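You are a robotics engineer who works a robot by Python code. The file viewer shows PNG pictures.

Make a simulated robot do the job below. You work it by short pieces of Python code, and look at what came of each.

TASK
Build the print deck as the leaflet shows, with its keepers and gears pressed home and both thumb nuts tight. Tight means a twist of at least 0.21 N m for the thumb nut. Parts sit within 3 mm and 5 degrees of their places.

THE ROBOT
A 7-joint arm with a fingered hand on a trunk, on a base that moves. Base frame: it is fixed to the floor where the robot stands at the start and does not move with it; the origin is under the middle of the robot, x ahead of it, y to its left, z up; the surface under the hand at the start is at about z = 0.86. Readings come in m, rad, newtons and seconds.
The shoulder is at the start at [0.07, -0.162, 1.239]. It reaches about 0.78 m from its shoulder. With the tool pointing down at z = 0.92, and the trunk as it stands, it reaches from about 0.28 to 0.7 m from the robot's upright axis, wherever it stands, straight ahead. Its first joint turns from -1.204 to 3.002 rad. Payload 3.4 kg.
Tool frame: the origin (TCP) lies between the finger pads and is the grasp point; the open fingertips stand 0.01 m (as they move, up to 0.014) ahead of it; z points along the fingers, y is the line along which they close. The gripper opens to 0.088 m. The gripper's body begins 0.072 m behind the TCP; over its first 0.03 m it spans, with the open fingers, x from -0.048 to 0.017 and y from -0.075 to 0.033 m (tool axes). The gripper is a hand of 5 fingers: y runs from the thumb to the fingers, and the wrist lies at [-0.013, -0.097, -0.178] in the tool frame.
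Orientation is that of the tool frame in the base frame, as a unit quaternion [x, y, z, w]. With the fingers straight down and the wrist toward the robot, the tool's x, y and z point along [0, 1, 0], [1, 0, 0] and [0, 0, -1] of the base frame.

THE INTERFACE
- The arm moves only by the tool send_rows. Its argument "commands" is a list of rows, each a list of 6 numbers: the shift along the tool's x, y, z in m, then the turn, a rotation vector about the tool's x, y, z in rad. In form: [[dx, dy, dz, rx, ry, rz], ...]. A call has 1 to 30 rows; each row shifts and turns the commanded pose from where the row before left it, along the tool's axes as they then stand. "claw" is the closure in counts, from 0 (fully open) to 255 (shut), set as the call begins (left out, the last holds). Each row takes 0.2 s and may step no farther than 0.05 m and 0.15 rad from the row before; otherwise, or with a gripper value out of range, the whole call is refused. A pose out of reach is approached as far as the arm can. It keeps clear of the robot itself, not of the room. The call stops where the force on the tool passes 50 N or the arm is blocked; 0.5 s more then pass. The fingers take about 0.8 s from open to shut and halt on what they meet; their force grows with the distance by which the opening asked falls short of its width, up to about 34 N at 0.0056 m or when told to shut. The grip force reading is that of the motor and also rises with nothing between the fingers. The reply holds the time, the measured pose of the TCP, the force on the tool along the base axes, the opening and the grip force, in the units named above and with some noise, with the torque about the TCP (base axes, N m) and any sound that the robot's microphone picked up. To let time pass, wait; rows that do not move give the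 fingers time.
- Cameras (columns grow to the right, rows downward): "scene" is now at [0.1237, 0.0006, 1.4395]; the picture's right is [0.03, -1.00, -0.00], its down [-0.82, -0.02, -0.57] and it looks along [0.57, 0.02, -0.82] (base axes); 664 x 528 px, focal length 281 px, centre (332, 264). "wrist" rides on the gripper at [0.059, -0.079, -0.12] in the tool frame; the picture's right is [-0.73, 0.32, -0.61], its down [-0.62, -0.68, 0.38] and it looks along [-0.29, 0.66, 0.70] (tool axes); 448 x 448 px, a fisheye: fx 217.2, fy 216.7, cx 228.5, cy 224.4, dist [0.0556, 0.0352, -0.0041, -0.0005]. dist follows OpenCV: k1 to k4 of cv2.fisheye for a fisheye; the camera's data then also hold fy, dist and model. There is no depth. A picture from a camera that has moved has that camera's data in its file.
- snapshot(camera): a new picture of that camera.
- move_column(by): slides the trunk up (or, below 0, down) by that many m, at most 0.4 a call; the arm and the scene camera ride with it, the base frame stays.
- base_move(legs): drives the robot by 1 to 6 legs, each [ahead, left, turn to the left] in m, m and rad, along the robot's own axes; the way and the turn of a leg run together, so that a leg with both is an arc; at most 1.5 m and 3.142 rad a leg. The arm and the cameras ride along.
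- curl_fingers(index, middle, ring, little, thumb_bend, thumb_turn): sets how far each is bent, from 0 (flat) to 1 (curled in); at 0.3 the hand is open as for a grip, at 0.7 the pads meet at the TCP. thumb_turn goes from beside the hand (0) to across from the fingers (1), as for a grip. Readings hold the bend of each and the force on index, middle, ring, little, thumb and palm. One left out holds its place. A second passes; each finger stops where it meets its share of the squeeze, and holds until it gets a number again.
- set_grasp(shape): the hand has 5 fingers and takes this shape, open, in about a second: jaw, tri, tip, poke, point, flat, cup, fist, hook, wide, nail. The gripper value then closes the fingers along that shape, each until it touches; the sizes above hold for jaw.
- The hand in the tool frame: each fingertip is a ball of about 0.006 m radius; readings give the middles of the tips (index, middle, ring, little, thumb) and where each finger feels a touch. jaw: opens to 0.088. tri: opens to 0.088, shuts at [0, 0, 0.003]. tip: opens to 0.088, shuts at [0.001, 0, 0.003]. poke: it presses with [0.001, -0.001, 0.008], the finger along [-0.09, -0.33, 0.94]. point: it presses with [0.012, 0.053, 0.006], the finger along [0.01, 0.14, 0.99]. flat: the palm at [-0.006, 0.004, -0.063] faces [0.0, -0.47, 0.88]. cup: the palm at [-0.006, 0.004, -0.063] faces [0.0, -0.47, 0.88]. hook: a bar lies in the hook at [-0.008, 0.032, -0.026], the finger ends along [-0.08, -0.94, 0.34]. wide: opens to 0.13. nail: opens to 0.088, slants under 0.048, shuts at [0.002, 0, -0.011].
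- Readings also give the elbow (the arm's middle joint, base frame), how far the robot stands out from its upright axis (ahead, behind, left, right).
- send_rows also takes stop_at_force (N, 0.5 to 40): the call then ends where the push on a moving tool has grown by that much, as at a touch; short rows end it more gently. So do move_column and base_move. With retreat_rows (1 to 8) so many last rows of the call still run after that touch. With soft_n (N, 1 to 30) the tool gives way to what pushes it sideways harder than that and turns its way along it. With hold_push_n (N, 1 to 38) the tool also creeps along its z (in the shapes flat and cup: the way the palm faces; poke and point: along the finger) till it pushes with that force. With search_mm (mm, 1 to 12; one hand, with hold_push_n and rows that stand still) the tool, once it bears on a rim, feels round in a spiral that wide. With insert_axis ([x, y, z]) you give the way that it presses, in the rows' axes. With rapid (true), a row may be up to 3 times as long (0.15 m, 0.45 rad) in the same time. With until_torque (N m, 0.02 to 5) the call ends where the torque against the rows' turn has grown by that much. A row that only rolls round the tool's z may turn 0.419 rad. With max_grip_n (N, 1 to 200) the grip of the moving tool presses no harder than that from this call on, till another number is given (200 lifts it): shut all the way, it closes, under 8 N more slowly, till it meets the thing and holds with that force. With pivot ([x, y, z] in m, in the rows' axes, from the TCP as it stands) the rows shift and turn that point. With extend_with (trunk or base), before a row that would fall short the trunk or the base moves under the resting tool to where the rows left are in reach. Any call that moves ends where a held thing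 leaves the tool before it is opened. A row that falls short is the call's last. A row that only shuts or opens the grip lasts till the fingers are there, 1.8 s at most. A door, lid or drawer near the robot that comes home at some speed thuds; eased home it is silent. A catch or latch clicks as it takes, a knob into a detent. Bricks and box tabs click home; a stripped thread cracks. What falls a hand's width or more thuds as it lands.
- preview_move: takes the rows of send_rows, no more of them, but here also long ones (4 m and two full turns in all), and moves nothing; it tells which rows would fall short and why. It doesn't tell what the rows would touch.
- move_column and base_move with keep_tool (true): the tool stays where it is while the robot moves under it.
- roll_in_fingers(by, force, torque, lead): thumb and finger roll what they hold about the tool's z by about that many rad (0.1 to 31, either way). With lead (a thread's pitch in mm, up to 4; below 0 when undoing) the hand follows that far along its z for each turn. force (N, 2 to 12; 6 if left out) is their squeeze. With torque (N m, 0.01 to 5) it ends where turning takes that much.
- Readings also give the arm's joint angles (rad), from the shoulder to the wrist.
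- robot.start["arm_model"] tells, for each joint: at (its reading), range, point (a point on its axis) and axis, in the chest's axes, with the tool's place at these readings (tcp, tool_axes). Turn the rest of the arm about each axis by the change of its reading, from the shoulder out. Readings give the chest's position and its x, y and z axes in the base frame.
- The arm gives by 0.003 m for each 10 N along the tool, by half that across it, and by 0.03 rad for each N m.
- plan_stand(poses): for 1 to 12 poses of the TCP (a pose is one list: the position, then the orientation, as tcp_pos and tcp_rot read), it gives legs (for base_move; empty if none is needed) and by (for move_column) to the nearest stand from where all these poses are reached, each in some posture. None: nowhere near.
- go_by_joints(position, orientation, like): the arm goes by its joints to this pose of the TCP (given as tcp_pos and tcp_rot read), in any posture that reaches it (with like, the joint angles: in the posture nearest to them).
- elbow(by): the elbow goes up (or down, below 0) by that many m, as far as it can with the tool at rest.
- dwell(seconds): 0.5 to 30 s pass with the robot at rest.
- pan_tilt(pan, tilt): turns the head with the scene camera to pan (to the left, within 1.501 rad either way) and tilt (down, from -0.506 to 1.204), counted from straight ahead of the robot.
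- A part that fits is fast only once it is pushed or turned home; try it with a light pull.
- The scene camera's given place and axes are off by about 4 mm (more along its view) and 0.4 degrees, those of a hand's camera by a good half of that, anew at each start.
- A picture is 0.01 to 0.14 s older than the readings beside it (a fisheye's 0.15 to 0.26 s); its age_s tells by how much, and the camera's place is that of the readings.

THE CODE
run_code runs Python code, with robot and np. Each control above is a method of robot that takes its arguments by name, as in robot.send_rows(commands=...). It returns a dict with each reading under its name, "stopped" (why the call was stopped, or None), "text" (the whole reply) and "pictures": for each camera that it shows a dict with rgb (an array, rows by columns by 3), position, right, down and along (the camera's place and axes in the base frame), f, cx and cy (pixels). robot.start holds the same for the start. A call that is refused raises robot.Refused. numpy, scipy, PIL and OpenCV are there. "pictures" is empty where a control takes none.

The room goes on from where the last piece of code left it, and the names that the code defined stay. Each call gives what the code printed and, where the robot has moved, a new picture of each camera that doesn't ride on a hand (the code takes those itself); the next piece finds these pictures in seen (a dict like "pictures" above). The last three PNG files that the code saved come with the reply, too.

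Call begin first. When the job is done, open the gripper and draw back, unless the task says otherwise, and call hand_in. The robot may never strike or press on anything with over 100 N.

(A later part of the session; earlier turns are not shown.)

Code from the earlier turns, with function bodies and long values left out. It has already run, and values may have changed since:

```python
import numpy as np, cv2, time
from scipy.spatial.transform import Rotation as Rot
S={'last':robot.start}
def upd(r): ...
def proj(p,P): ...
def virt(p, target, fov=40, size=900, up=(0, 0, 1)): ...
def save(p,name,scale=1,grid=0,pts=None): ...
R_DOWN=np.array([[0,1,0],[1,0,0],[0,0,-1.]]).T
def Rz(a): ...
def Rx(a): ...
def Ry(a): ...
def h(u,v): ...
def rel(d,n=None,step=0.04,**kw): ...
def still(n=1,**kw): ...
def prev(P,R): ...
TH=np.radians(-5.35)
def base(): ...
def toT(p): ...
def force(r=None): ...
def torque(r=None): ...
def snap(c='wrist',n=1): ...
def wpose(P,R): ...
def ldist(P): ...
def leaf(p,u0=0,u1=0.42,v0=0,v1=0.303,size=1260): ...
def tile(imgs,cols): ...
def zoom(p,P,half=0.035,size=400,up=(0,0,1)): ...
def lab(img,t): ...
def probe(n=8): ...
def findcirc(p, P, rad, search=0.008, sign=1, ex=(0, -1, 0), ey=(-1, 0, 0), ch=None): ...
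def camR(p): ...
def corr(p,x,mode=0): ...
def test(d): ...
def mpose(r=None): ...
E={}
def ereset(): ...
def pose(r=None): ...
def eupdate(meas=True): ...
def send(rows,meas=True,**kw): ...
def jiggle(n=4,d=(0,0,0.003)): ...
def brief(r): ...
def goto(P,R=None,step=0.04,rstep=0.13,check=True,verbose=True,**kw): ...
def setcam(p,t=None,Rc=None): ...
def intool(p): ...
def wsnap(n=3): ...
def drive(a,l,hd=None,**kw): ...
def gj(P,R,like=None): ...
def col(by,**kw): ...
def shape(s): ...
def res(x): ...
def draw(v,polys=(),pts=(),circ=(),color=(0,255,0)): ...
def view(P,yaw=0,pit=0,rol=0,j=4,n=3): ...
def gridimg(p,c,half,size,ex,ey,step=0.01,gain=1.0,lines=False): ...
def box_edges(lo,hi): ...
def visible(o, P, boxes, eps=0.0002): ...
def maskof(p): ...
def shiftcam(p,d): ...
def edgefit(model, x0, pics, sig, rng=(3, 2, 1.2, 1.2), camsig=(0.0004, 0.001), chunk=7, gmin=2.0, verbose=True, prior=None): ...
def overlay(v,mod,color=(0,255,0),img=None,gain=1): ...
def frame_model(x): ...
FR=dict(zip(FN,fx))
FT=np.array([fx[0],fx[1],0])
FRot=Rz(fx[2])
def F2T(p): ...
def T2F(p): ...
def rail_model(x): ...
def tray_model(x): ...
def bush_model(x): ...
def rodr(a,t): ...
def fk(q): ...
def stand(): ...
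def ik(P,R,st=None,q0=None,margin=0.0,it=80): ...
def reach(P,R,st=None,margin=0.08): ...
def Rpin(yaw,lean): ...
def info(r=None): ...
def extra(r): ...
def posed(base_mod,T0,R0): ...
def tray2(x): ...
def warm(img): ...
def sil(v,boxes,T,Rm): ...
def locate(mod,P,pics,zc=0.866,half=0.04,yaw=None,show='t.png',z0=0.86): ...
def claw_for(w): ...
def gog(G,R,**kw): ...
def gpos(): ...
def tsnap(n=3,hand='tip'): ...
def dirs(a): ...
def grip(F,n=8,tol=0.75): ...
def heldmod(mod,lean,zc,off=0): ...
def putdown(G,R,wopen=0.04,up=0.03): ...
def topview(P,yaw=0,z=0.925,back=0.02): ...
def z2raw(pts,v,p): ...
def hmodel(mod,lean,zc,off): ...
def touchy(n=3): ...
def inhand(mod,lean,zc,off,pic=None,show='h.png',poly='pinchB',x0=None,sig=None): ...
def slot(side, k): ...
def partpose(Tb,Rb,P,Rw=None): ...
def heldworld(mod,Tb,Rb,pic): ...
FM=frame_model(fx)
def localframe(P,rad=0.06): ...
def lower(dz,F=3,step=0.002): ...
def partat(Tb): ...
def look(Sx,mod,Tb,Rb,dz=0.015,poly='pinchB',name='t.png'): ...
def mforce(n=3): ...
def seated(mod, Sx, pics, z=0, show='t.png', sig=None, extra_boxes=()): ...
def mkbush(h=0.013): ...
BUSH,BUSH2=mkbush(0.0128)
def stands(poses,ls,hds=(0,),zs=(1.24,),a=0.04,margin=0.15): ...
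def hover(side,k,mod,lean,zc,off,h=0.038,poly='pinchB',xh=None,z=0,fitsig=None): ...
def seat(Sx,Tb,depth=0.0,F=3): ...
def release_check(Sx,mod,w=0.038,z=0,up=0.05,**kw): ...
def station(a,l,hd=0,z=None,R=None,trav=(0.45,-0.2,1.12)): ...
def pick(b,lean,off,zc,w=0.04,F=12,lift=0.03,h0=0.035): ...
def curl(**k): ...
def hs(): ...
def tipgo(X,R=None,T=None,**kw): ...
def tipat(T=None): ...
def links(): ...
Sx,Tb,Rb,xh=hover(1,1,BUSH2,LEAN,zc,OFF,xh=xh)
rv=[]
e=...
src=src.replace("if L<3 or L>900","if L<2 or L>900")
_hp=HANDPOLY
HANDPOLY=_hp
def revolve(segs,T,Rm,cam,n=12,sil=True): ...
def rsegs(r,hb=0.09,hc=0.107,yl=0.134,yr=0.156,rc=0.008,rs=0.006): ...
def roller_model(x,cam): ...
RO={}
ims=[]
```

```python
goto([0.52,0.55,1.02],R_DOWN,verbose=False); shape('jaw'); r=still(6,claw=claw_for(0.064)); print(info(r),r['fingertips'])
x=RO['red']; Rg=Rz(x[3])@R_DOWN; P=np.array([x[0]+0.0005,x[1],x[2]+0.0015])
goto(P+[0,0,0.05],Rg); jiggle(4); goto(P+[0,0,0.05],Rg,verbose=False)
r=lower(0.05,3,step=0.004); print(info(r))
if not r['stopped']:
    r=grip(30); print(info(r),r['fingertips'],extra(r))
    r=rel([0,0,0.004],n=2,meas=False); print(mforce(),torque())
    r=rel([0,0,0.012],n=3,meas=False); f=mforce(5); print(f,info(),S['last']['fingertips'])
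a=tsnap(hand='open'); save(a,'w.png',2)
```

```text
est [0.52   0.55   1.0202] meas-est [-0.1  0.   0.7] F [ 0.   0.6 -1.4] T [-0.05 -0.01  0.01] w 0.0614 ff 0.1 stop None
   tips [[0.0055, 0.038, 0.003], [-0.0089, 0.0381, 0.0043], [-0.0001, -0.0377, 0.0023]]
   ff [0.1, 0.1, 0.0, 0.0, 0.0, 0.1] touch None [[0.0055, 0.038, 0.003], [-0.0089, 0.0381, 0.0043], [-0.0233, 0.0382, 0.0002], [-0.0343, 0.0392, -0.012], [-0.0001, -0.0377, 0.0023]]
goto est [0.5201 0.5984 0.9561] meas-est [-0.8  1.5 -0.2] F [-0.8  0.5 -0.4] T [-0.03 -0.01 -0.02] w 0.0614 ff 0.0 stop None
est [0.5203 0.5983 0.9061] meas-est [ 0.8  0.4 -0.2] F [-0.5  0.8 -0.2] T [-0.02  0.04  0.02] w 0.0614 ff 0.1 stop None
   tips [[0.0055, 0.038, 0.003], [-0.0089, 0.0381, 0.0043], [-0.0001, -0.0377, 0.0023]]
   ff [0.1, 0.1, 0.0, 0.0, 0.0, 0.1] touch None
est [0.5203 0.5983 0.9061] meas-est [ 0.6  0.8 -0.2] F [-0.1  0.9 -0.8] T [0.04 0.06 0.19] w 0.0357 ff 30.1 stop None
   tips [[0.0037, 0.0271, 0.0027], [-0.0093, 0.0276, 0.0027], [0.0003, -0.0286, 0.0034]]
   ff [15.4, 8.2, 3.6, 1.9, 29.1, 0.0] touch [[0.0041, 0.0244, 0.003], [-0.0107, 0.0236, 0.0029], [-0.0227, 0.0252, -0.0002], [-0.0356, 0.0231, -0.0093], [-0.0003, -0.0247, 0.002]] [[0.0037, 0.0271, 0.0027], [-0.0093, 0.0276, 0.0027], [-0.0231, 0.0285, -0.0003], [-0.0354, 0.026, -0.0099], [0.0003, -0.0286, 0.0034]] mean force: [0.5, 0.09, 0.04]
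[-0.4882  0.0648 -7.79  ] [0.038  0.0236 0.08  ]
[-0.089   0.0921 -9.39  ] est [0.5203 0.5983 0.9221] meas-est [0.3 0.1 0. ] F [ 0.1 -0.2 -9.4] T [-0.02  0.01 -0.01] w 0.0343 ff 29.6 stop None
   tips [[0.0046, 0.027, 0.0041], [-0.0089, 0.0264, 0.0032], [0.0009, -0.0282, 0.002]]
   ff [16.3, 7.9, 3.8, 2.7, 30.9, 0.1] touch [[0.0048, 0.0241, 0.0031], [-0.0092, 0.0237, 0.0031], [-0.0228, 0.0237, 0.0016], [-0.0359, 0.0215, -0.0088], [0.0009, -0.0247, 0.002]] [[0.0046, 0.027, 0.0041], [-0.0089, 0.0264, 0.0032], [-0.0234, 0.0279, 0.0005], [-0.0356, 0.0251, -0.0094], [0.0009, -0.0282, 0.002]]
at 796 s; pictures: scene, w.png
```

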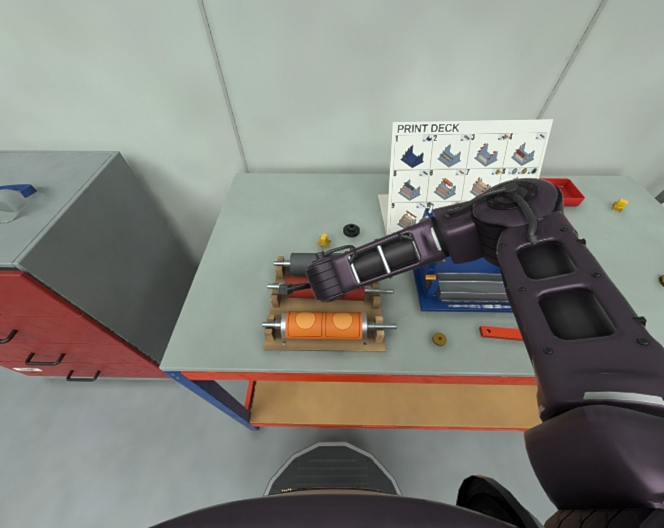

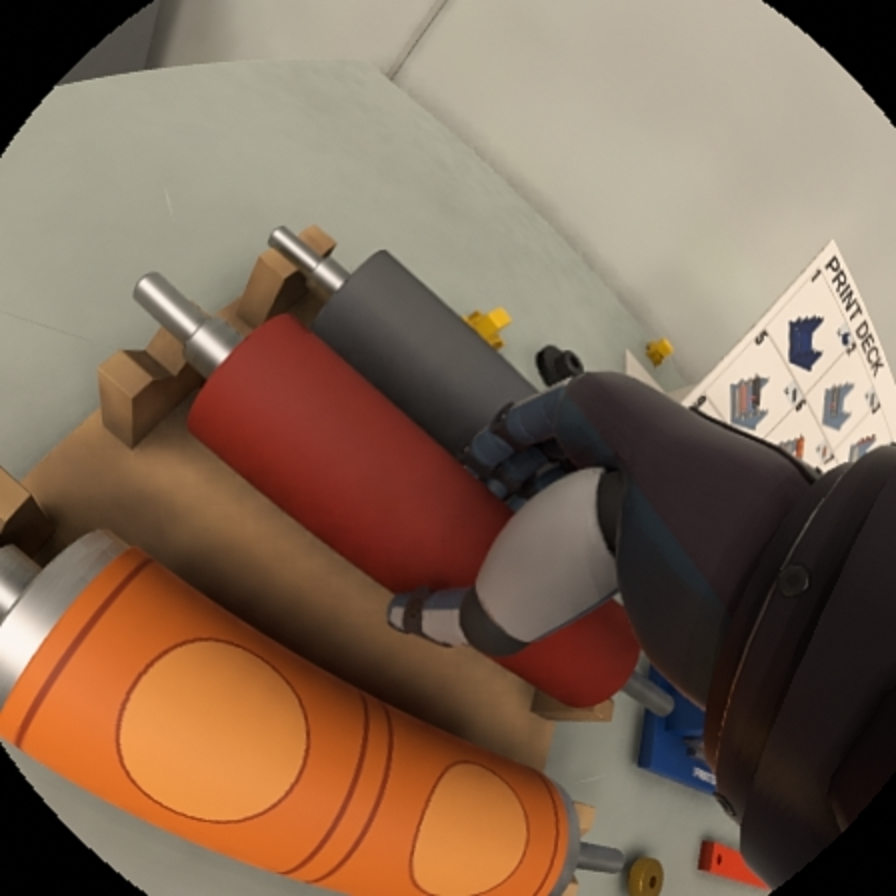

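```python
E['F0']=np.array([0,0,-9.4])
HANDPOLY['jawR']=np.array([(228,225),(240,203),(283,184),(320,186),(410,232),(448,215),(448,448),(372,430),(352,385),(345,355),(322,340),(312,305),(300,304),(255,330),(212,328),(192,312),(195,296),(232,290),(244,262)])
def rolhand(r,pic,x0=None,show='h.png'):
    segs=rsegs(r,0.0897,0.1068,0.1337,0.1558,0.009,0.006); c=intool(pic); c['hand']=HANDPOLY['jawR']
    def m(x,cam): return revolve(segs,R_DOWN.T@x[:3],R_DOWN.T@Rz(x[3])@Rx(x[4]),cam,n=16)
    m.percam=True
    t=S['last']['touch']; pr=np.array([(np.mean([t[0][1],t[1][1]])+t[4][1])/2,0,-0.0015,0,0])
    x,_,sd=edgefit(m,pr if x0 is None else x0,[c],[0.0005,0.002,0.002,2,2],rng=(3,2,1.2,1.2),camsig=None,prior=pr,verbose=False)
    print('roller in hand',(x[:3]*1000).round(2),x[3:].round(2),'prior',(pr[0]*1000).round(2),'sd',sd.round(4))
    if show: save(overlay(virt(c,[0.02,0,0],105,1100,up=(0,0,-1)),m(x,c['position']),gain=1.3),show)
    _,_,T,Rm=m(x,c['position']); return T,Rm,x
Tb,Rb,xr=rolhand(0.025,a,show=None)
rel([0,0,0.09],n=9); still(2); a=tsnap(); Tb,Rb,xr=rolhand(0.025,a,xr); print(info())
```

```text
roller in hand [ 0.01  0.06 -1.24] [-1.87 -0.37] prior -0.4 sd [0.0001 0.0001 0.0002 0.0691 0.1081]
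roller in hand [ 0.   -0.52 -1.47] [-0.76  0.03] prior -0.35 sd [0.0001 0.0001 0.0002 0.0939 0.1328]
est [0.5202 0.5984 1.0123] meas-est [-0.1  0.4  1.1] F [ 0.  -0.4 -8.5] T [ 0.01 -0.05  0.01] w 0.0341 ff 30.1 stop None
   tips [[0.0046, 0.027, 0.0041], [-0.0105, 0.0284, 0.0036], [0.001, -0.0278, 0.003]]
   ff [16.2, 8.7, 3.8, 2.4, 31.3, 0.0] touch [[0.0046, 0.0241, 0.0032], [-0.0102, 0.0241, 0.0027], [-0.0228, 0.0243, 0.0012], [-0.0362, 0.0227, -0.0087], [-0.0001, -0.0248, 0.0025]]
at 798 s; pictures: scene, h.png
```

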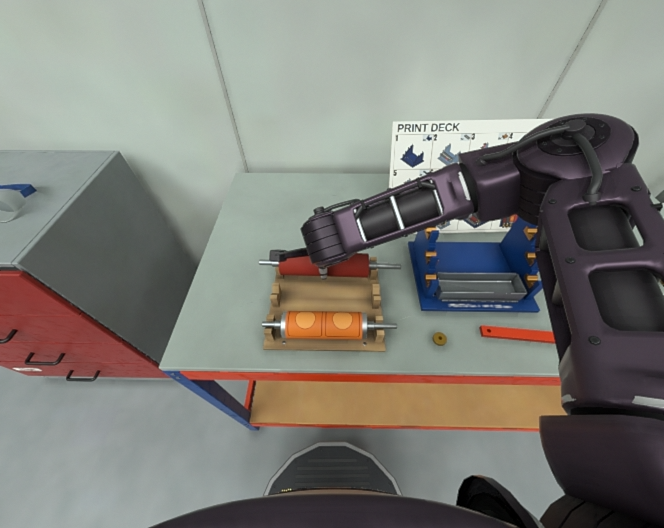

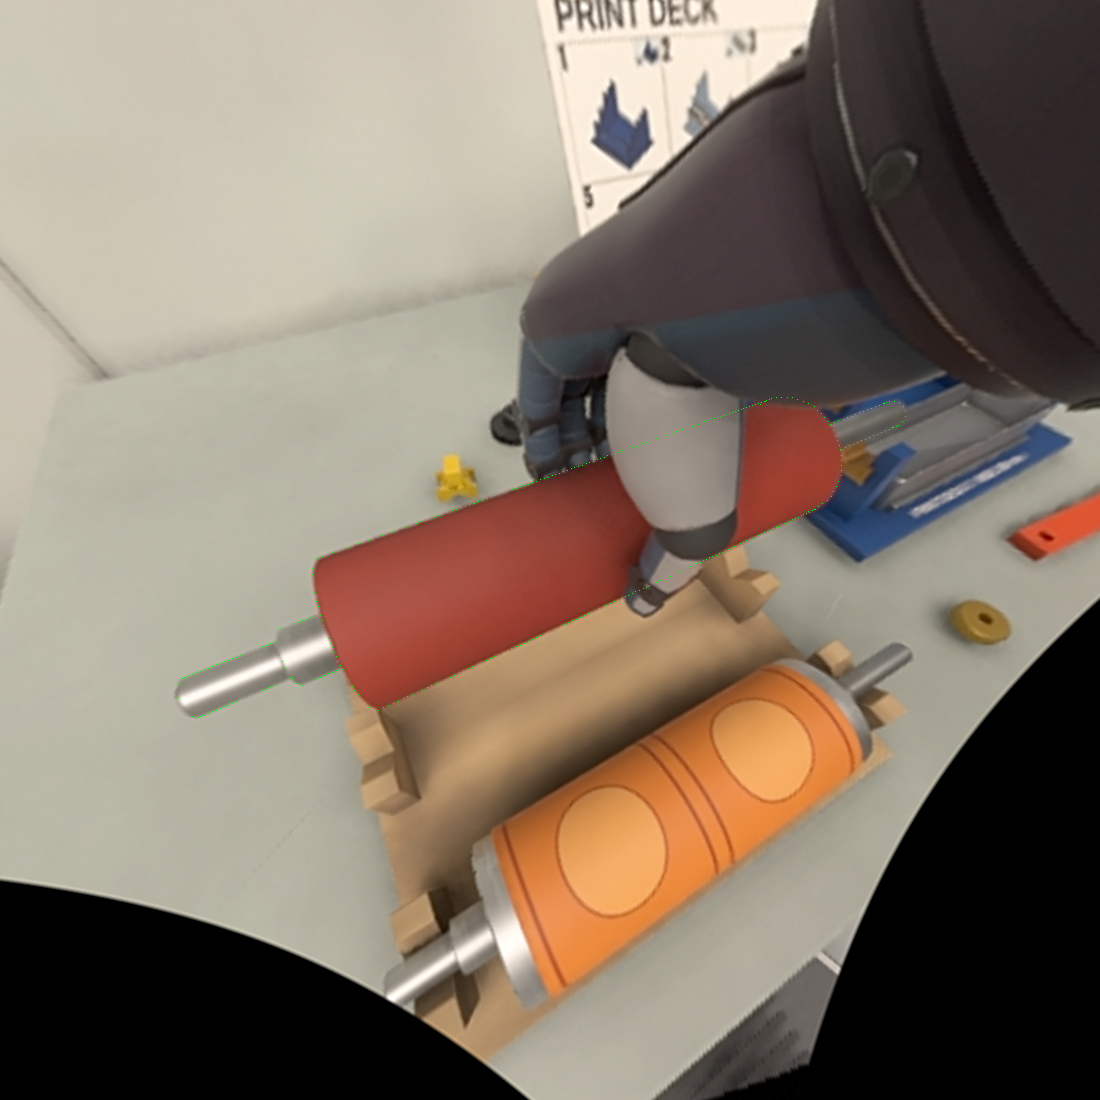

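```python
def raxis(k): return F2T([[FR['s1'],FR['s2'],FR['s3']][k-1],0,[FR['z1'],FR['z2'],FR['z3']][k-1]+0.0115])
def rpose(Tb,Rb,P,tilt=0):
    # hand pose that puts the roller axis through P along the frame's y, hand tilted about that axis
    R0=FRot@Ry(tilt)@R_DOWN; ax=R0@Rb[:,1]; want=FRot[:,1]
    R=Rot.from_rotvec(np.cross(ax,want)).as_matrix()@R0
    return np.array(P)-R@Tb,R
def rcheck(k,r,xr,dz,tilt=0,name='t.png'):
    a=tsnap(4); Tb,Rb,xr=rolhand(r,a,xr,show=None); p,R=a['tcp']
    segs=rsegs(r,0.0897,0.1068,0.1337,0.1558,0.009,0.006); rm=revolve(segs,p+R@Tb,R@Rb,a['position'],n=16)
    hulls=[cv2.convexHull(proj(a,np.array([[r_*np.cos(t),y,r_*np.sin(t)] for t in np.linspace(0,6.28,12) for y in (y0,y1)])@(R@Rb).T+p+R@Tb).astype(np.float32))[:,0] for y0,y1,r_ in segs]
    a['hand']=[HANDPOLY['jawR']]+hulls
    m=lambda x:([e for e in FM[0] if min(e[0][2],e[1][2])>0.9 or e[0][0]<-0.09],FM[1],FT+x[:3],FRot)
    xf,_,sd=edgefit(m,np.zeros(3),[a],[0.0007]*3,rng=(2,1.2,1.2),camsig=None,verbose=False); print('frame shift',(xf*1000).round(2),(sd*1000).round(2))
    c=raxis(k)+xf; L=T2F(p+R@(Tb+Rb@[0,0.12,0])-xf)-T2F(raxis(k)); Rr=T2F(p+R@(Tb-Rb@[0,0.12,0])-xf)-T2F(raxis(k))
    print('left journal',(L*1000).round(1),'right journal',(Rr*1000).round(1))
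    ims=[]
    for y,hf in ((0.118,0.045),(-0.125,0.05)):
        v=zoom(a,raxis(k)+[0,y,dz/2],hf,700); img=overlay(v,m(xf),gain=1.6); ims.append(overlay(v,rm,(255,0,0),img))
    save(tile(ims,2),name)
    return Tb,Rb,xr,c
P,R=rpose(Tb,Rb,raxis(1)+[0,0,0.037])
goto([0.52,0.45,1.03],R,step=0.02); goto([P[0]-0.01,P[1],1.03],R,step=0.02); goto(P,R,step=0.015); jiggle(4)
Tb,Rb,xr,c=rcheck(1,0.025,xr,0.037)
```

```text
goto est [0.52   0.4499 1.0299] meas-est [ 0.3 -0.8 -0.7] F [-0.1  1.  -8.6] T [0.03 0.01 0.  ] w 0.0341 ff 30.1 stop None
goto est [0.5345 0.2281 1.0301] meas-est [-0.8 -1.   0.7] F [-0.4  0.3 -9.2] T [-0.01  0.03  0.  ] w 0.0341 ff 30.9 stop None
goto est [0.5446 0.2281 0.9597] meas-est [ 0.3 -1.  -0.4] F [-0.7  0.7 -9.3] T [ 0.   -0.02  0.  ] w 0.0341 ff 30.2 stop None
roller in hand [ 0.1  -0.38 -1.44] [-1.45  0.9 ] prior -0.1 sd [0.0001 0.0001 0.0002 0.0733 0.1136]
frame shift [-0.3  -0.94  0.45] [0.13 0.08 0.15]
left journal [  2.2 120.6  38.7] right journal [  -1.2 -119.3   34.9]
at 809 s; pictures: scene, t.png
```

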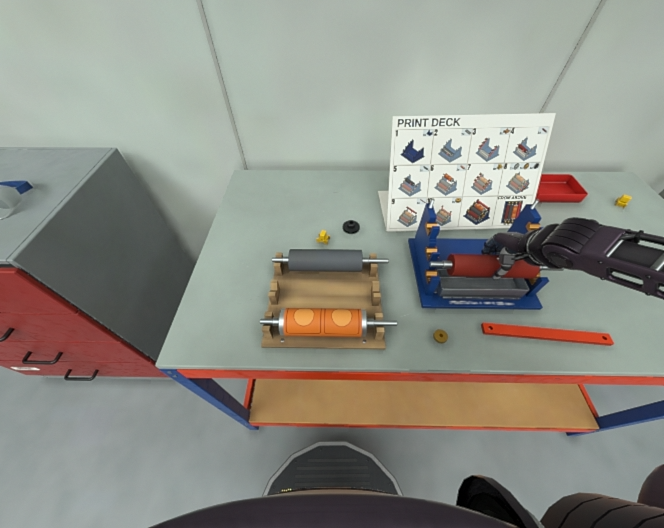

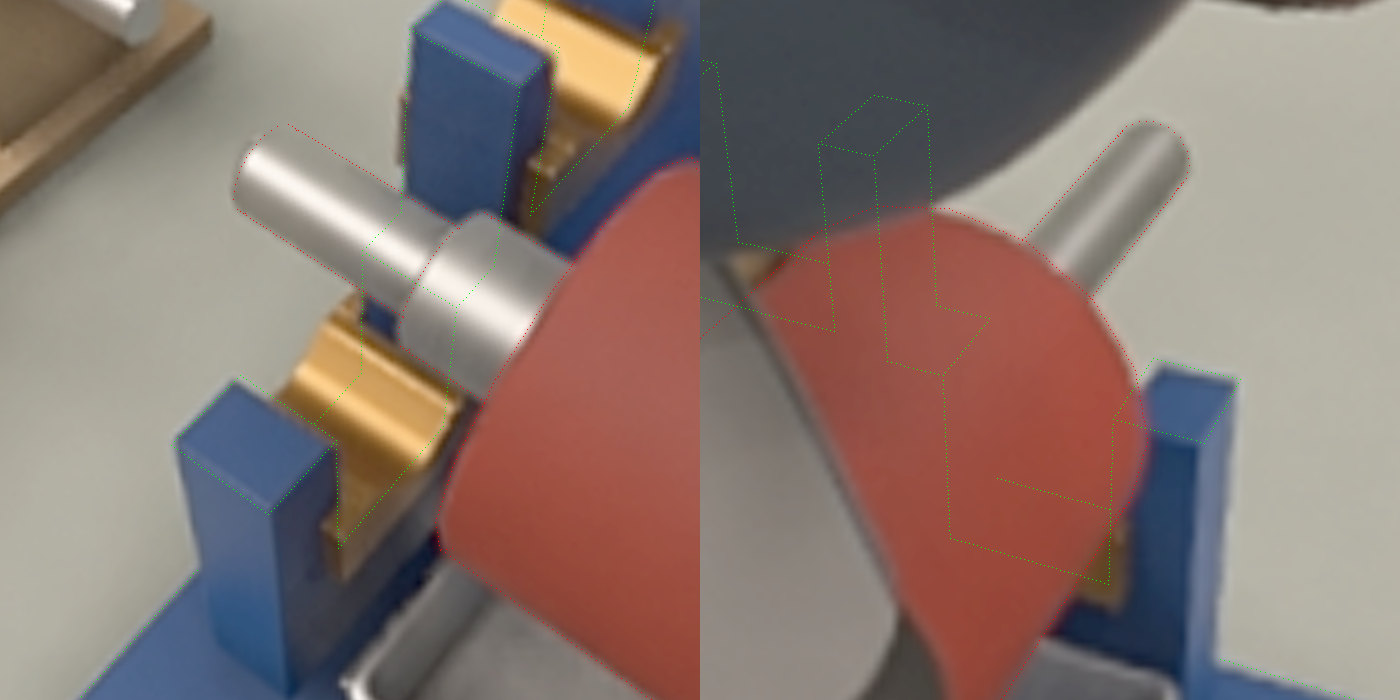

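```python
P,R=rpose(Tb,Rb,c+[0,0,0.037]); goto(P,R,verbose=False)
r=lower(0.026,3,step=0.003); print(brief(r)); still(2)
Tb,Rb,xr,c=rcheck(1,0.025,xr,0.011)
```

```text
est [0.5441 0.2271 0.9343] meas-est [-0.  -0.3  1.8] F [-0.3 -0.9 -9. ] T [ 0.02 -0.01  0.01] w 0.0341 ff 29.8 stop None
roller in hand [ 0.04 -0.43 -1.15] [-1.06  1.44] prior -0.17 sd [0.0001 0.0001 0.0002 0.0708 0.1004]
frame shift [-0.11 -0.49  1.14] [0.14 0.08 0.11]
left journal [ -1.4 119.5  12. ] right journal [   0.9 -120.5    9.5]
at 812 s; pictures: scene, t.png
```

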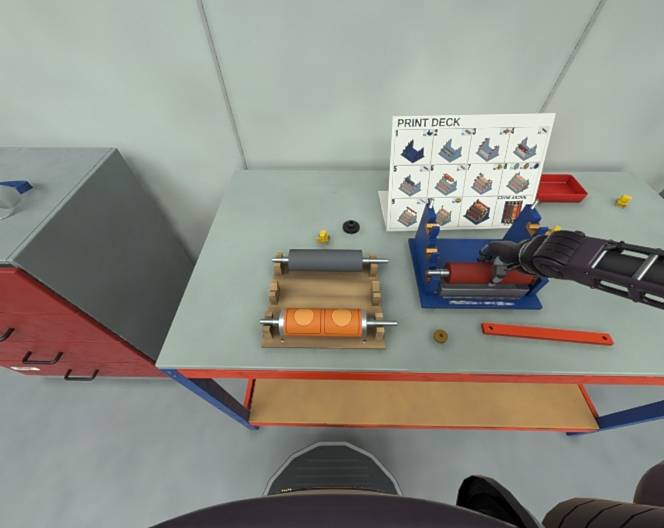

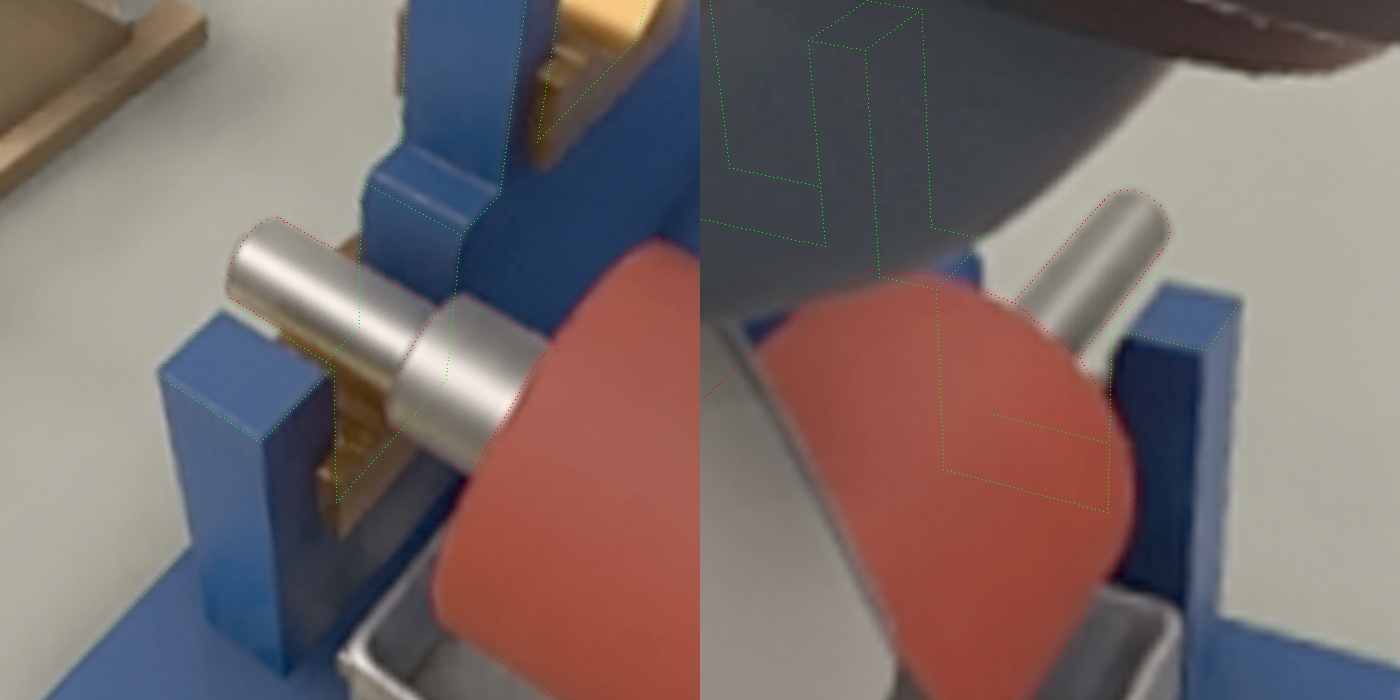

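```python
rel([0.0002,0.0004,0],meas=False)
r=lower(0.016,8,step=0.0015); print(brief(r)); f=mforce(); print(f,torque())
Tb,Rb,xr,c=rcheck(1,0.025,xr,0.0)
```

```text
est [0.5443 0.2275 0.9262] meas-est [ 0.1 -0.5  0. ] F [ 0.2  1.6 -7.4] T [-0.03 -0.    0.  ] w 0.0345 ff 30.4 stop stopped in row 10: the force on the tool changed by as much as was asked; the commanded pose now lies on the row's line, as far along as the tool got
[ 0.7647 -0.2297 -6.9   ] [-0.0128  0.0289 -0.01  ]
roller in hand [ 0.04 -0.49 -1.2 ] [-1.52  0.98] prior -0.43 sd [0.0001 0.0001 0.0002 0.0858 0.1204]
frame shift [-0.75 -0.26  1.75] [0.14 0.08 0.1 ]
left journal [  0.1 119.6   2.4] right journal [   1.1 -120.4    1.7]
at 816 s; pictures: scene, t.png
```

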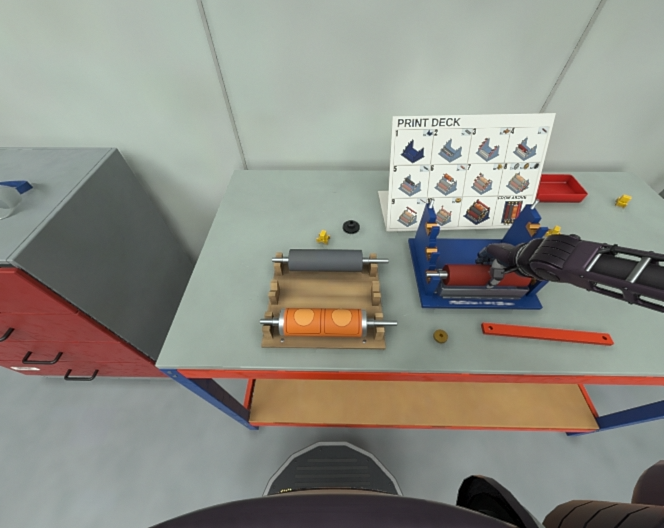

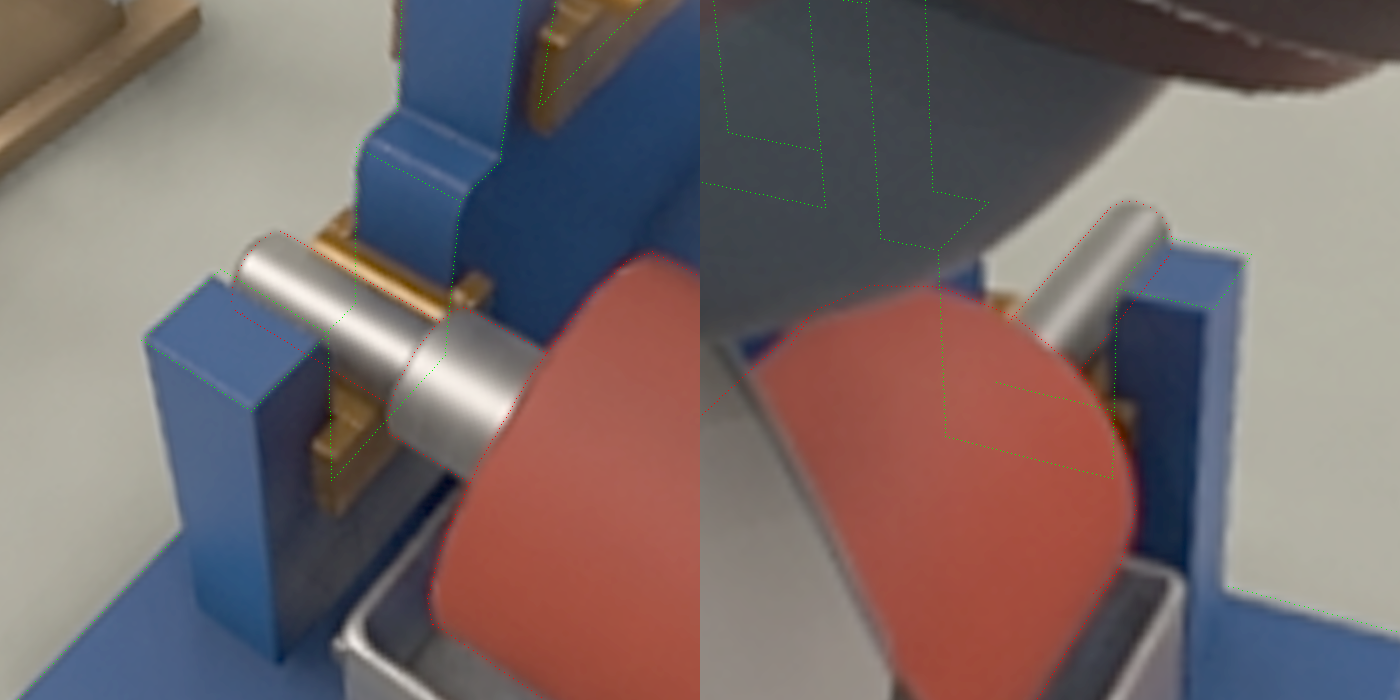

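```python
def unload(target=-1.0,step=0.0007,n=8):
    for i in range(n):
        rel([0,0,-step],meas=False); f=mforce(); print('  ',pose()[0][2].round(4),f.round(1),torque().round(2))
        if f[2]>target: break
unload()
E['F0']=0
r=still(5,claw=claw_for(0.066)); print(info(r),extra(r))
rel([0,0,0.07],n=7); shape('fist')
def rolseat(k,r,pics,show='t.png'):
    segs=rsegs(r,0.0897,0.1068,0.1337,0.1558,0.009,0.006); c=raxis(k); off=T2F(c)
    occ=[(np.array(l)-off,np.array(h_)-off) for l,h_ in FM[1]]
    pc=[]
    for p in pics:
        xf,_,_=edgefit(lambda x:([e for e in FM[0] if min(e[0][2],e[1][2])>0.9 or e[0][0]<-0.09],FM[1],FT+x[:3],FRot),np.zeros(3),[p],[0.0007]*3,rng=(1.5,1.2),camsig=None,verbose=False); pc.append(shiftcam(p,np.r_[-xf,0,0,0])); print(' frame shift',(xf*1000).round(1))
    def m(x,cam):
        Ed,o,T,Rm=revolve(segs,c+FRot@x[:3],FRot@Rz(x[3])@Rx(x[4]),cam,n=16); return Ed,o+occ,T,Rm
    m.percam=True
    x,_,sd=edgefit(m,[0,0,0.001,0,0],pc,[0.002,0.002,0.002,1,1],rng=(2.5,1.5,1.2),camsig=None,verbose=False)
    print('roller',k,'d',(x[:3]*1000).round(1),'yaw,roll',x[3:].round(2),'journal z L,R',round(x[2]*1000+120*np.radians(x[4]),1),round(x[2]*1000-120*np.radians(x[4]),1))
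    ims=[overlay(zoom(p,c+[0,y,0],0.04,700,up=(1,0,0)),m(x,p['position']),gain=1.5) for p,y in zip(pc,(0.115,-0.122))]
    save(tile(ims,2),show); return x
def rolviews(k):
    c=raxis(k); z=max(c[2]+0.075,1.055)
    goto([pose()[0][0],pose()[0][1],z],verbose=False)
    return [view([c[0]+0.05,c[1]+0.108-0.055,z]),view([c[0]+0.05,c[1]-0.108-0.055,z])]
x=rolseat(1,0.025,rolviews(1))
```

```text
0.9255 [ 1.7 -0.7 -6. ] [-0.03  0.02 -0.03]
   0.9248 [ 2.  -0.5 -3.9] [-0.03 -0.01 -0.04]
   0.9241 [ 2.  -0.3 -1.3] [-0.04 -0.03 -0.05]
   0.9234 [ 1.8 -1.4 -0.7] [-0.07 -0.01 -0.05]
est [0.544  0.2275 0.924 ] meas-est [-1.2 -0.2  2.3] F [0.3 0.3 1. ] T [-0.01 -0.02  0.03] w 0.0642 ff 0.0 stop None
   tips [[0.005, 0.039, 0.0026], [-0.0086, 0.0395, 0.0028], [0.0003, -0.0401, 0.0031]]
   ff [0.0, 0.0, 0.1, 0.0, 0.0, 0.1] touch None mean force: [0.23, 0.04, -1.08]
 frame shift [ 0.4  0.5 -0.5]
 frame shift [-0.   0.7 -0.5]
roller 1 d [-0.3 -0.3  3.1] yaw,roll [0.02 0.01] journal z L,R 3.1 3.1
at 835 s; pictures: scene, t.png
```

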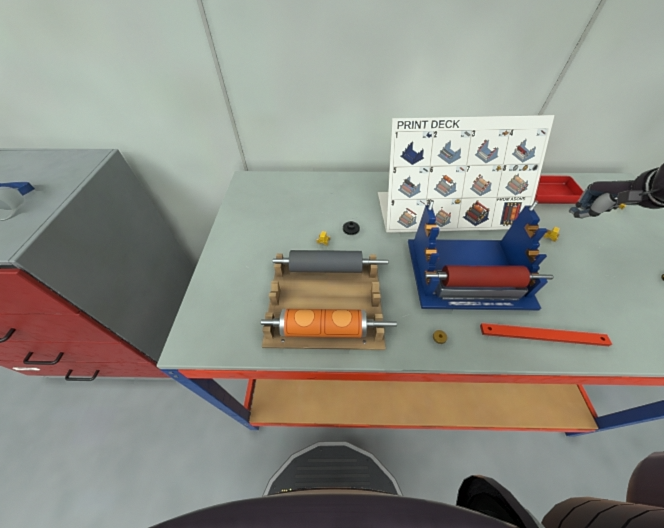

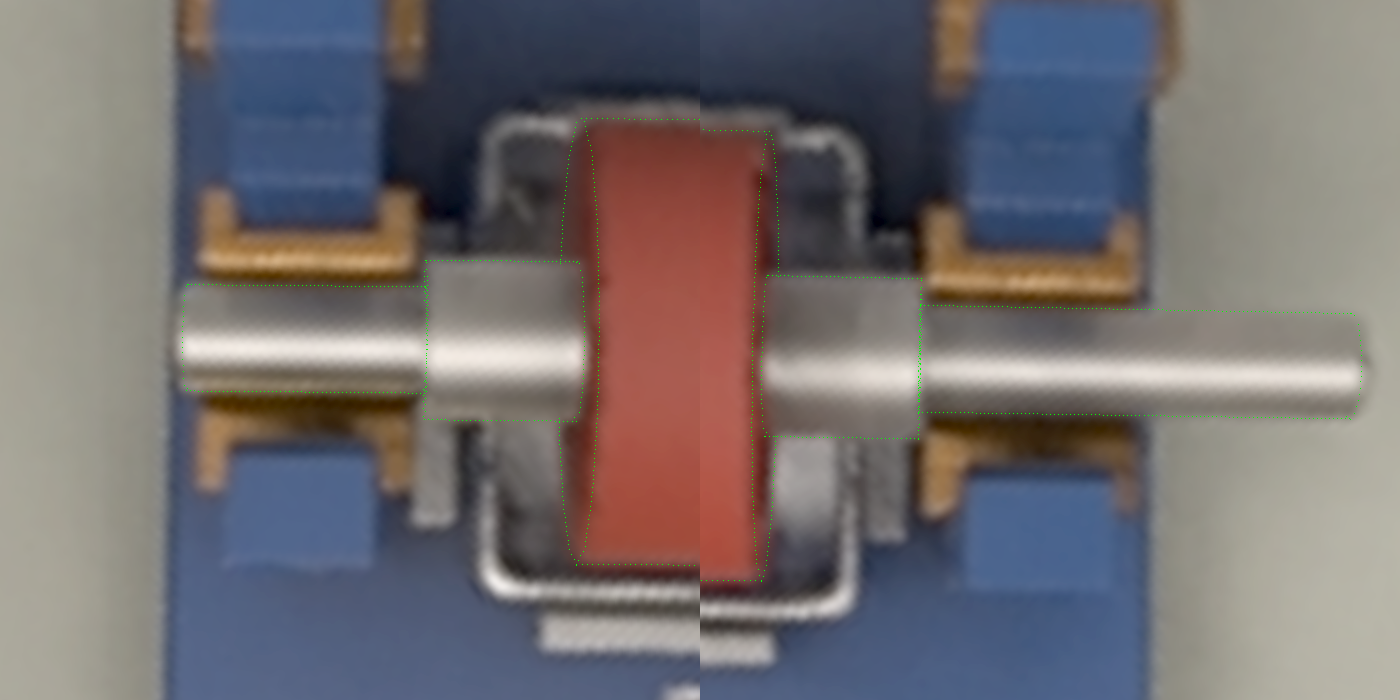

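```python
def raxis(k): return F2T([[FR['s1'],FR['s2'],FR['s3']][k-1],0,[FR['z1'],FR['z2'],FR['z3']][k-1]+0.014])
def rpick(nm,r_,tilt=0,F=33):
    x=RO[nm]; Rg=Rz(x[3])@Ry(tilt)@R_DOWN; P=np.array([x[0],x[1],0.9048])+Rg@[0,0.0003,-0.0015]
    goto([P[0],P[1],1.06],Rg); shape('jaw'); still(6,claw=claw_for(2*r_+0.016))
    goto(P+[0,0,0.05],Rg,verbose=False); jiggle(4); goto(P+[0,0,0.05],Rg,verbose=False)
    r=lower(0.05,3,step=0.004); print(info(r)); assert not r['stopped']
    r=grip(F); print(info(r),extra(r))
    r=rel([0,0,0.005],n=2,meas=False); print(mforce(),torque())
    r=rel([0,0,0.012],n=3,meas=False); f=mforce(5); print(f,info()); E['F0']=f
    a=tsnap(); Tb,Rb,xr=rolhand(r_,a,show=None)
    rel([0,0,0.12],n=12); still(2); a=tsnap(); return rolhand(r_,a,xr)
goto([0.55,0.2,1.08],R_DOWN,verbose=False)
Tb,Rb,xr=rpick('grey',0.028); print(info())
```

```text
goto est [0.6047 0.5975 1.0601] meas-est [-0.1 -0.4  0.6] F [0.1 0.  0.5] T [ 0.02 -0.02 -0.01] w 0.0002 ff 0.0 stop None
est [0.6049 0.5975 0.9064] meas-est [ 0.1 -1.4  2.4] F [-0.1 -0.3 -0.5] T [-0.01 -0.   -0.01] w 0.0709 ff 0.1 stop None
   tips [[0.0052, 0.042, 0.0028], [-0.0084, 0.0417, 0.0032], [-0.0004, -0.0429, 0.0025]]
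   ff [0.0, 0.0, 0.1, 0.0, 0.1, 0.1] touch None
est [0.6048 0.5974 0.9066] meas-est [-0.4 -0.9  1.7] F [-0.9 -0.8 -1. ] T [-0.05 -0.04  0.29] w 0.0398 ff 32.9 stop None
   tips [[0.0051, 0.0297, 0.0031], [-0.0101, 0.0315, 0.0028], [-0.0003, -0.0313, 0.0032]]
   ff [15.7, 9.5, 4.5, 3.8, 33.4, 0.0] touch [[0.0043, 0.0281, 0.0025], [-0.0102, 0.0265, 0.0038], [-0.0237, 0.0285, 0.001], [-0.0366, 0.0257, -0.0091], [-0.0004, -0.0288, 0.0016]] mean force: [0.08, -0.02, -0.01]
[ -2.4222  -0.5181 -10.65  ] [0.0498 0.0047 0.22  ]
[ -0.0482   0.0859 -15.74  ] est [0.6048 0.5974 0.9236] meas-est [-0.8 -0.4  1.2] F [  0.2  -0.2 -15.5] T [ 0.01  0.   -0.02] w 0.0387 ff 33.5 stop None
   tips [[0.005, 0.03, 0.0042], [-0.0088, 0.0315, 0.0042], [-0.0006, -0.0311, 0.0031]]
   ff [16.5, 9.6, 4.8, 3.4, 34.6, 0.0] touch [[0.005, 0.0284, 0.0033], [-0.0092, 0.0274, 0.003], [-0.0225, 0.0265, 0.0012], [-0.0353, 0.0243, -0.0097], [0.0001, -0.0281, 0.002]]
roller in hand [-0.1 -0.8 -2.4] [-0.6   0.12] prior -0.1 sd [0.0001 0.0001 0.0002 0.0703 0.1152]
roller in hand [-0.07 -0.66 -2.46] [-1.04  1.02] prior -0.25 sd [0.0001 0.0001 0.0002 0.0749 0.1059]
est [0.6049 0.5974 1.0437] meas-est [ 1.  -0.4  1.2] F [  0.6  -0.8 -15.5] T [ 0.03 -0.01  0.04] w 0.0387 ff 33.1 stop None
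   tips [[0.005, 0.03, 0.0042], [-0.0088, 0.0315, 0.0042], [-0.0006, -0.0311, 0.0031]]
   ff [17.3, 9.8, 4.2, 2.7, 34.2, 0.0] touch [[0.0053, 0.028, 0.0033], [-0.0094, 0.0264, 0.0029], [-0.023, 0.0273, 0.0013], [-0.0365, 0.0245, -0.0088], [-0.0005, -0.0277, 0.002]]
at 858 s; pictures: scene, h.png
```

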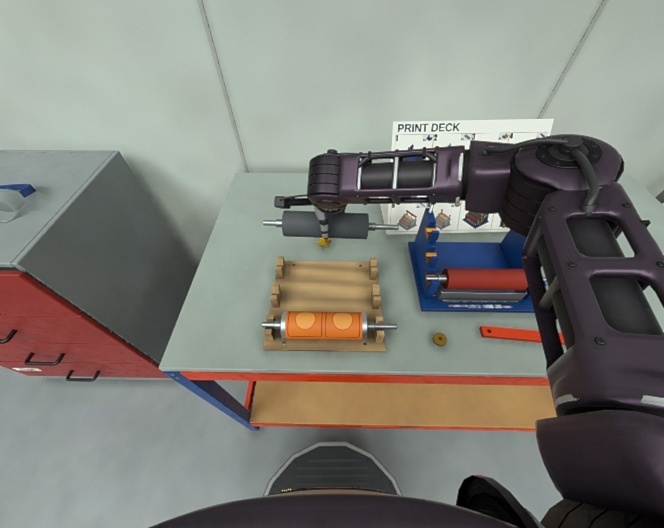

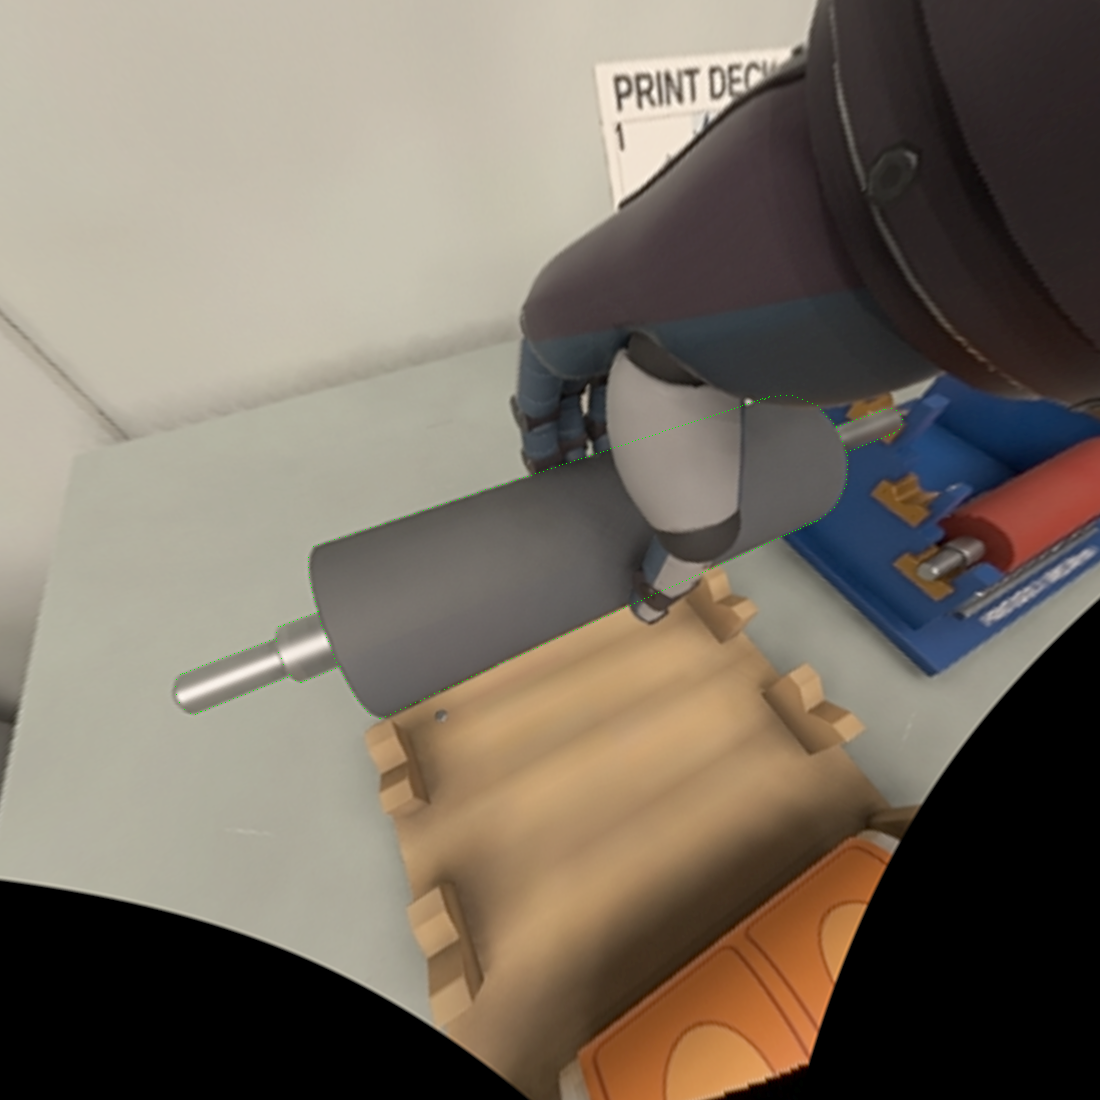

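```python
P,R=rpose(Tb,Rb,raxis(2)+[0,0,0.035],12)
print(prev(P-[0,0,0.036],R)[:200])
goto([0.57,0.55,1.065],Rz(0.4)@R_DOWN,step=0.012); goto([0.57,P[1],1.065],R,step=0.015,rstep=0.03); goto([P[0],P[1],1.03],R,step=0.01); goto(P,R,step=0.01); jiggle(4)
Tb,Rb,xr,c=rcheck(2,0.028,xr,0.035); links()
```

```text
every row is in reach
fingertips at the last pose, as now bent (base frame): [[0.635, 0.174, 0.949], [0.635, 0.16, 0.949], [0.635, 0.146, 0.953], [0.633, 0.134, 0.964], [0.575, 0.174, 0.963]]
goto est [0.57   0.55   1.0651] meas-est [0.1 0.4 1.6] F [ -0.1   0.3 -15.3] T [ 0.03  0.03 -0.01] w 0.0388 ff 33.2 stop None
goto est [0.5702 0.2279 1.0651] meas-est [ 1.2 -0.1  1. ] F [ -0.1   0.8 -15.9] T [0.02 0.03 0.02] w 0.0381 ff 32.8 stop None
goto est [0.5875 0.228  1.0302] meas-est [-0.3  0.8  1.8] F [  0.2   0.5 -15.4] T [ 0.   -0.01  0.  ] w 0.0381 ff 33.7 stop None
goto est [0.5876 0.228  0.994 ] meas-est [0.2 0.7 0.5] F [  1.2  -0.6 -16. ] T [ 0.   -0.01 -0.01] w 0.0384 ff 33.2 stop None
roller in hand [ 0.21  0.02 -3.66] [-2.28  1.14] prior -0.28 sd [0.0001 0.0001 0.0002 0.0762 0.0964]
frame shift [-0.28 -0.35 -0.45] [0.09 0.09 0.19]
left journal [  3.  121.2  34.1] right journal [  -1.6 -118.7   34.8]
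elbow [0.284 0.162 1.271] wrist [0.529 0.216 1.193] q [1.669, 1.052, -1.986, 1.405, 1.477, -0.85, 0.421] chest z 1.265
at 870 s; pictures: scene, t.png
```

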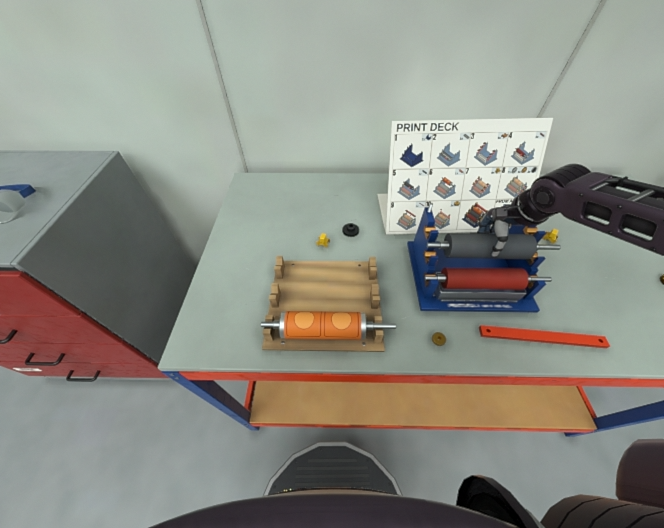

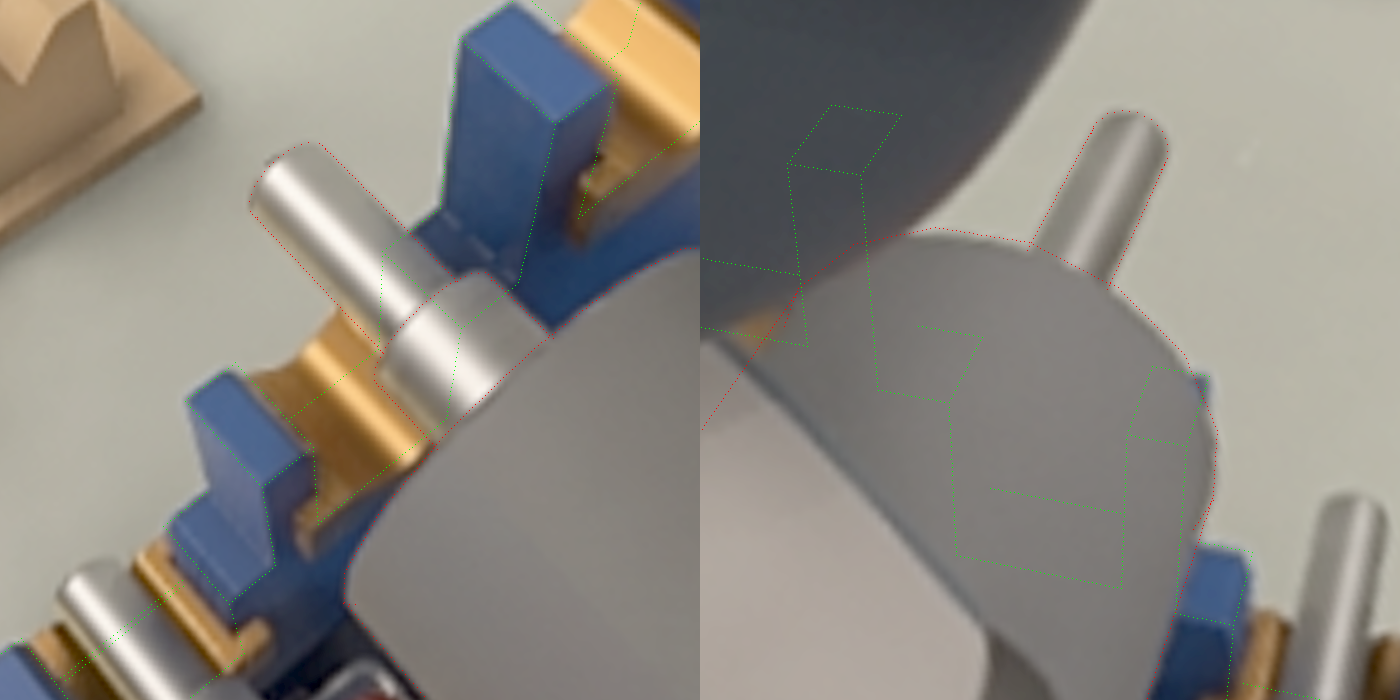

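```python
def rland(k,r_,tilt,Tb,Rb,xr,c,h0=0.035):
    P,R=rpose(Tb,Rb,c+[0,0,h0],tilt); goto(P,R,verbose=False)
    r=lower(h0-0.009,4,step=0.003); print(brief(r)); still(2)
    Tb,Rb,xr,c=rcheck(k,r_,xr,0.01)
    P,R=rpose(Tb,Rb,c+[0,0,0.009],tilt); p,R0=pose()
    Rh=R0@Rot.from_rotvec(0.5*Rot.from_matrix(R0.T@R).as_rotvec()).as_matrix()
    print('corr',((P-p)*1000).round(1)); assert np.linalg.norm((P-p)[:2])<0.003
    goto([P[0],P[1],p[2]],Rh,verbose=False,meas=False)
    r=lower(0.014,8,step=0.0015); print(brief(r))
    unload(-2.0,0.0009,9)
    return rcheck(k,r_,xr,0.0,name='t2.png')
Tb,Rb,xr,c=rland(2,0.028,12,Tb,Rb,xr,c)
```

```text
est [0.5873 0.227  0.9689] meas-est [-0.3  1.5  0.9] F [  0.2  -0.9 -15.6] T [ 0.05 -0.03 -0.04] w 0.0387 ff 32.5 stop None
roller in hand [ 0.26 -0.77 -3.78] [-1.84  1.18] prior 0.17 sd [0.0001 0.0001 0.0002 0.0708 0.0929]
frame shift [ 0.32 -0.39  0.68] [0.08 0.07 0.12]
left journal [ -1.1 119.4   8.3] right journal [   0.1 -120.6    7.4]
corr [0.5 0.6 1.1]
est [0.5878 0.2277 0.9625] meas-est [0.9 0.4 0. ] F [ -0.3   0.9 -12.3] T [0.02 0.   0.05] w 0.0388 ff 33.0 stop stopped in row 10: the force on the tool changed by as much as was asked; the commanded pose now lies on the row's line, as far along as the tool got
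   0.9616 [ -1.1   0.1 -11.2] [0.02 0.   0.04]
   0.9607 [-1.6 -0.8 -9.3] [-0.02  0.02  0.02]
   0.9598 [-1.3 -1.8 -6.4] [-0.03  0.04  0.01]
   0.9589 [-0.8 -0.4 -3.8] [-0.04  0.02  0.  ]
   0.958 [-0.3 -1.5 -2.8] [-0.06  0.02  0.01]
   0.9571 [-0.3 -0.6 -1.2] [-0.08  0.01  0.02]
roller in hand [ 0.   -0.96 -3.06] [-1.89  1.32] prior 0.05 sd [0.0001 0.0001 0.0002 0.0708 0.0941]
frame shift [ 0.14 -0.87 -1.7 ] [0.08 0.08 0.18]
left journal [ -0.2 120.3  -0. ] right journal [   0.4 -119.7   -1.5]
at 883 s; pictures: scene, t.png, t2.png
```

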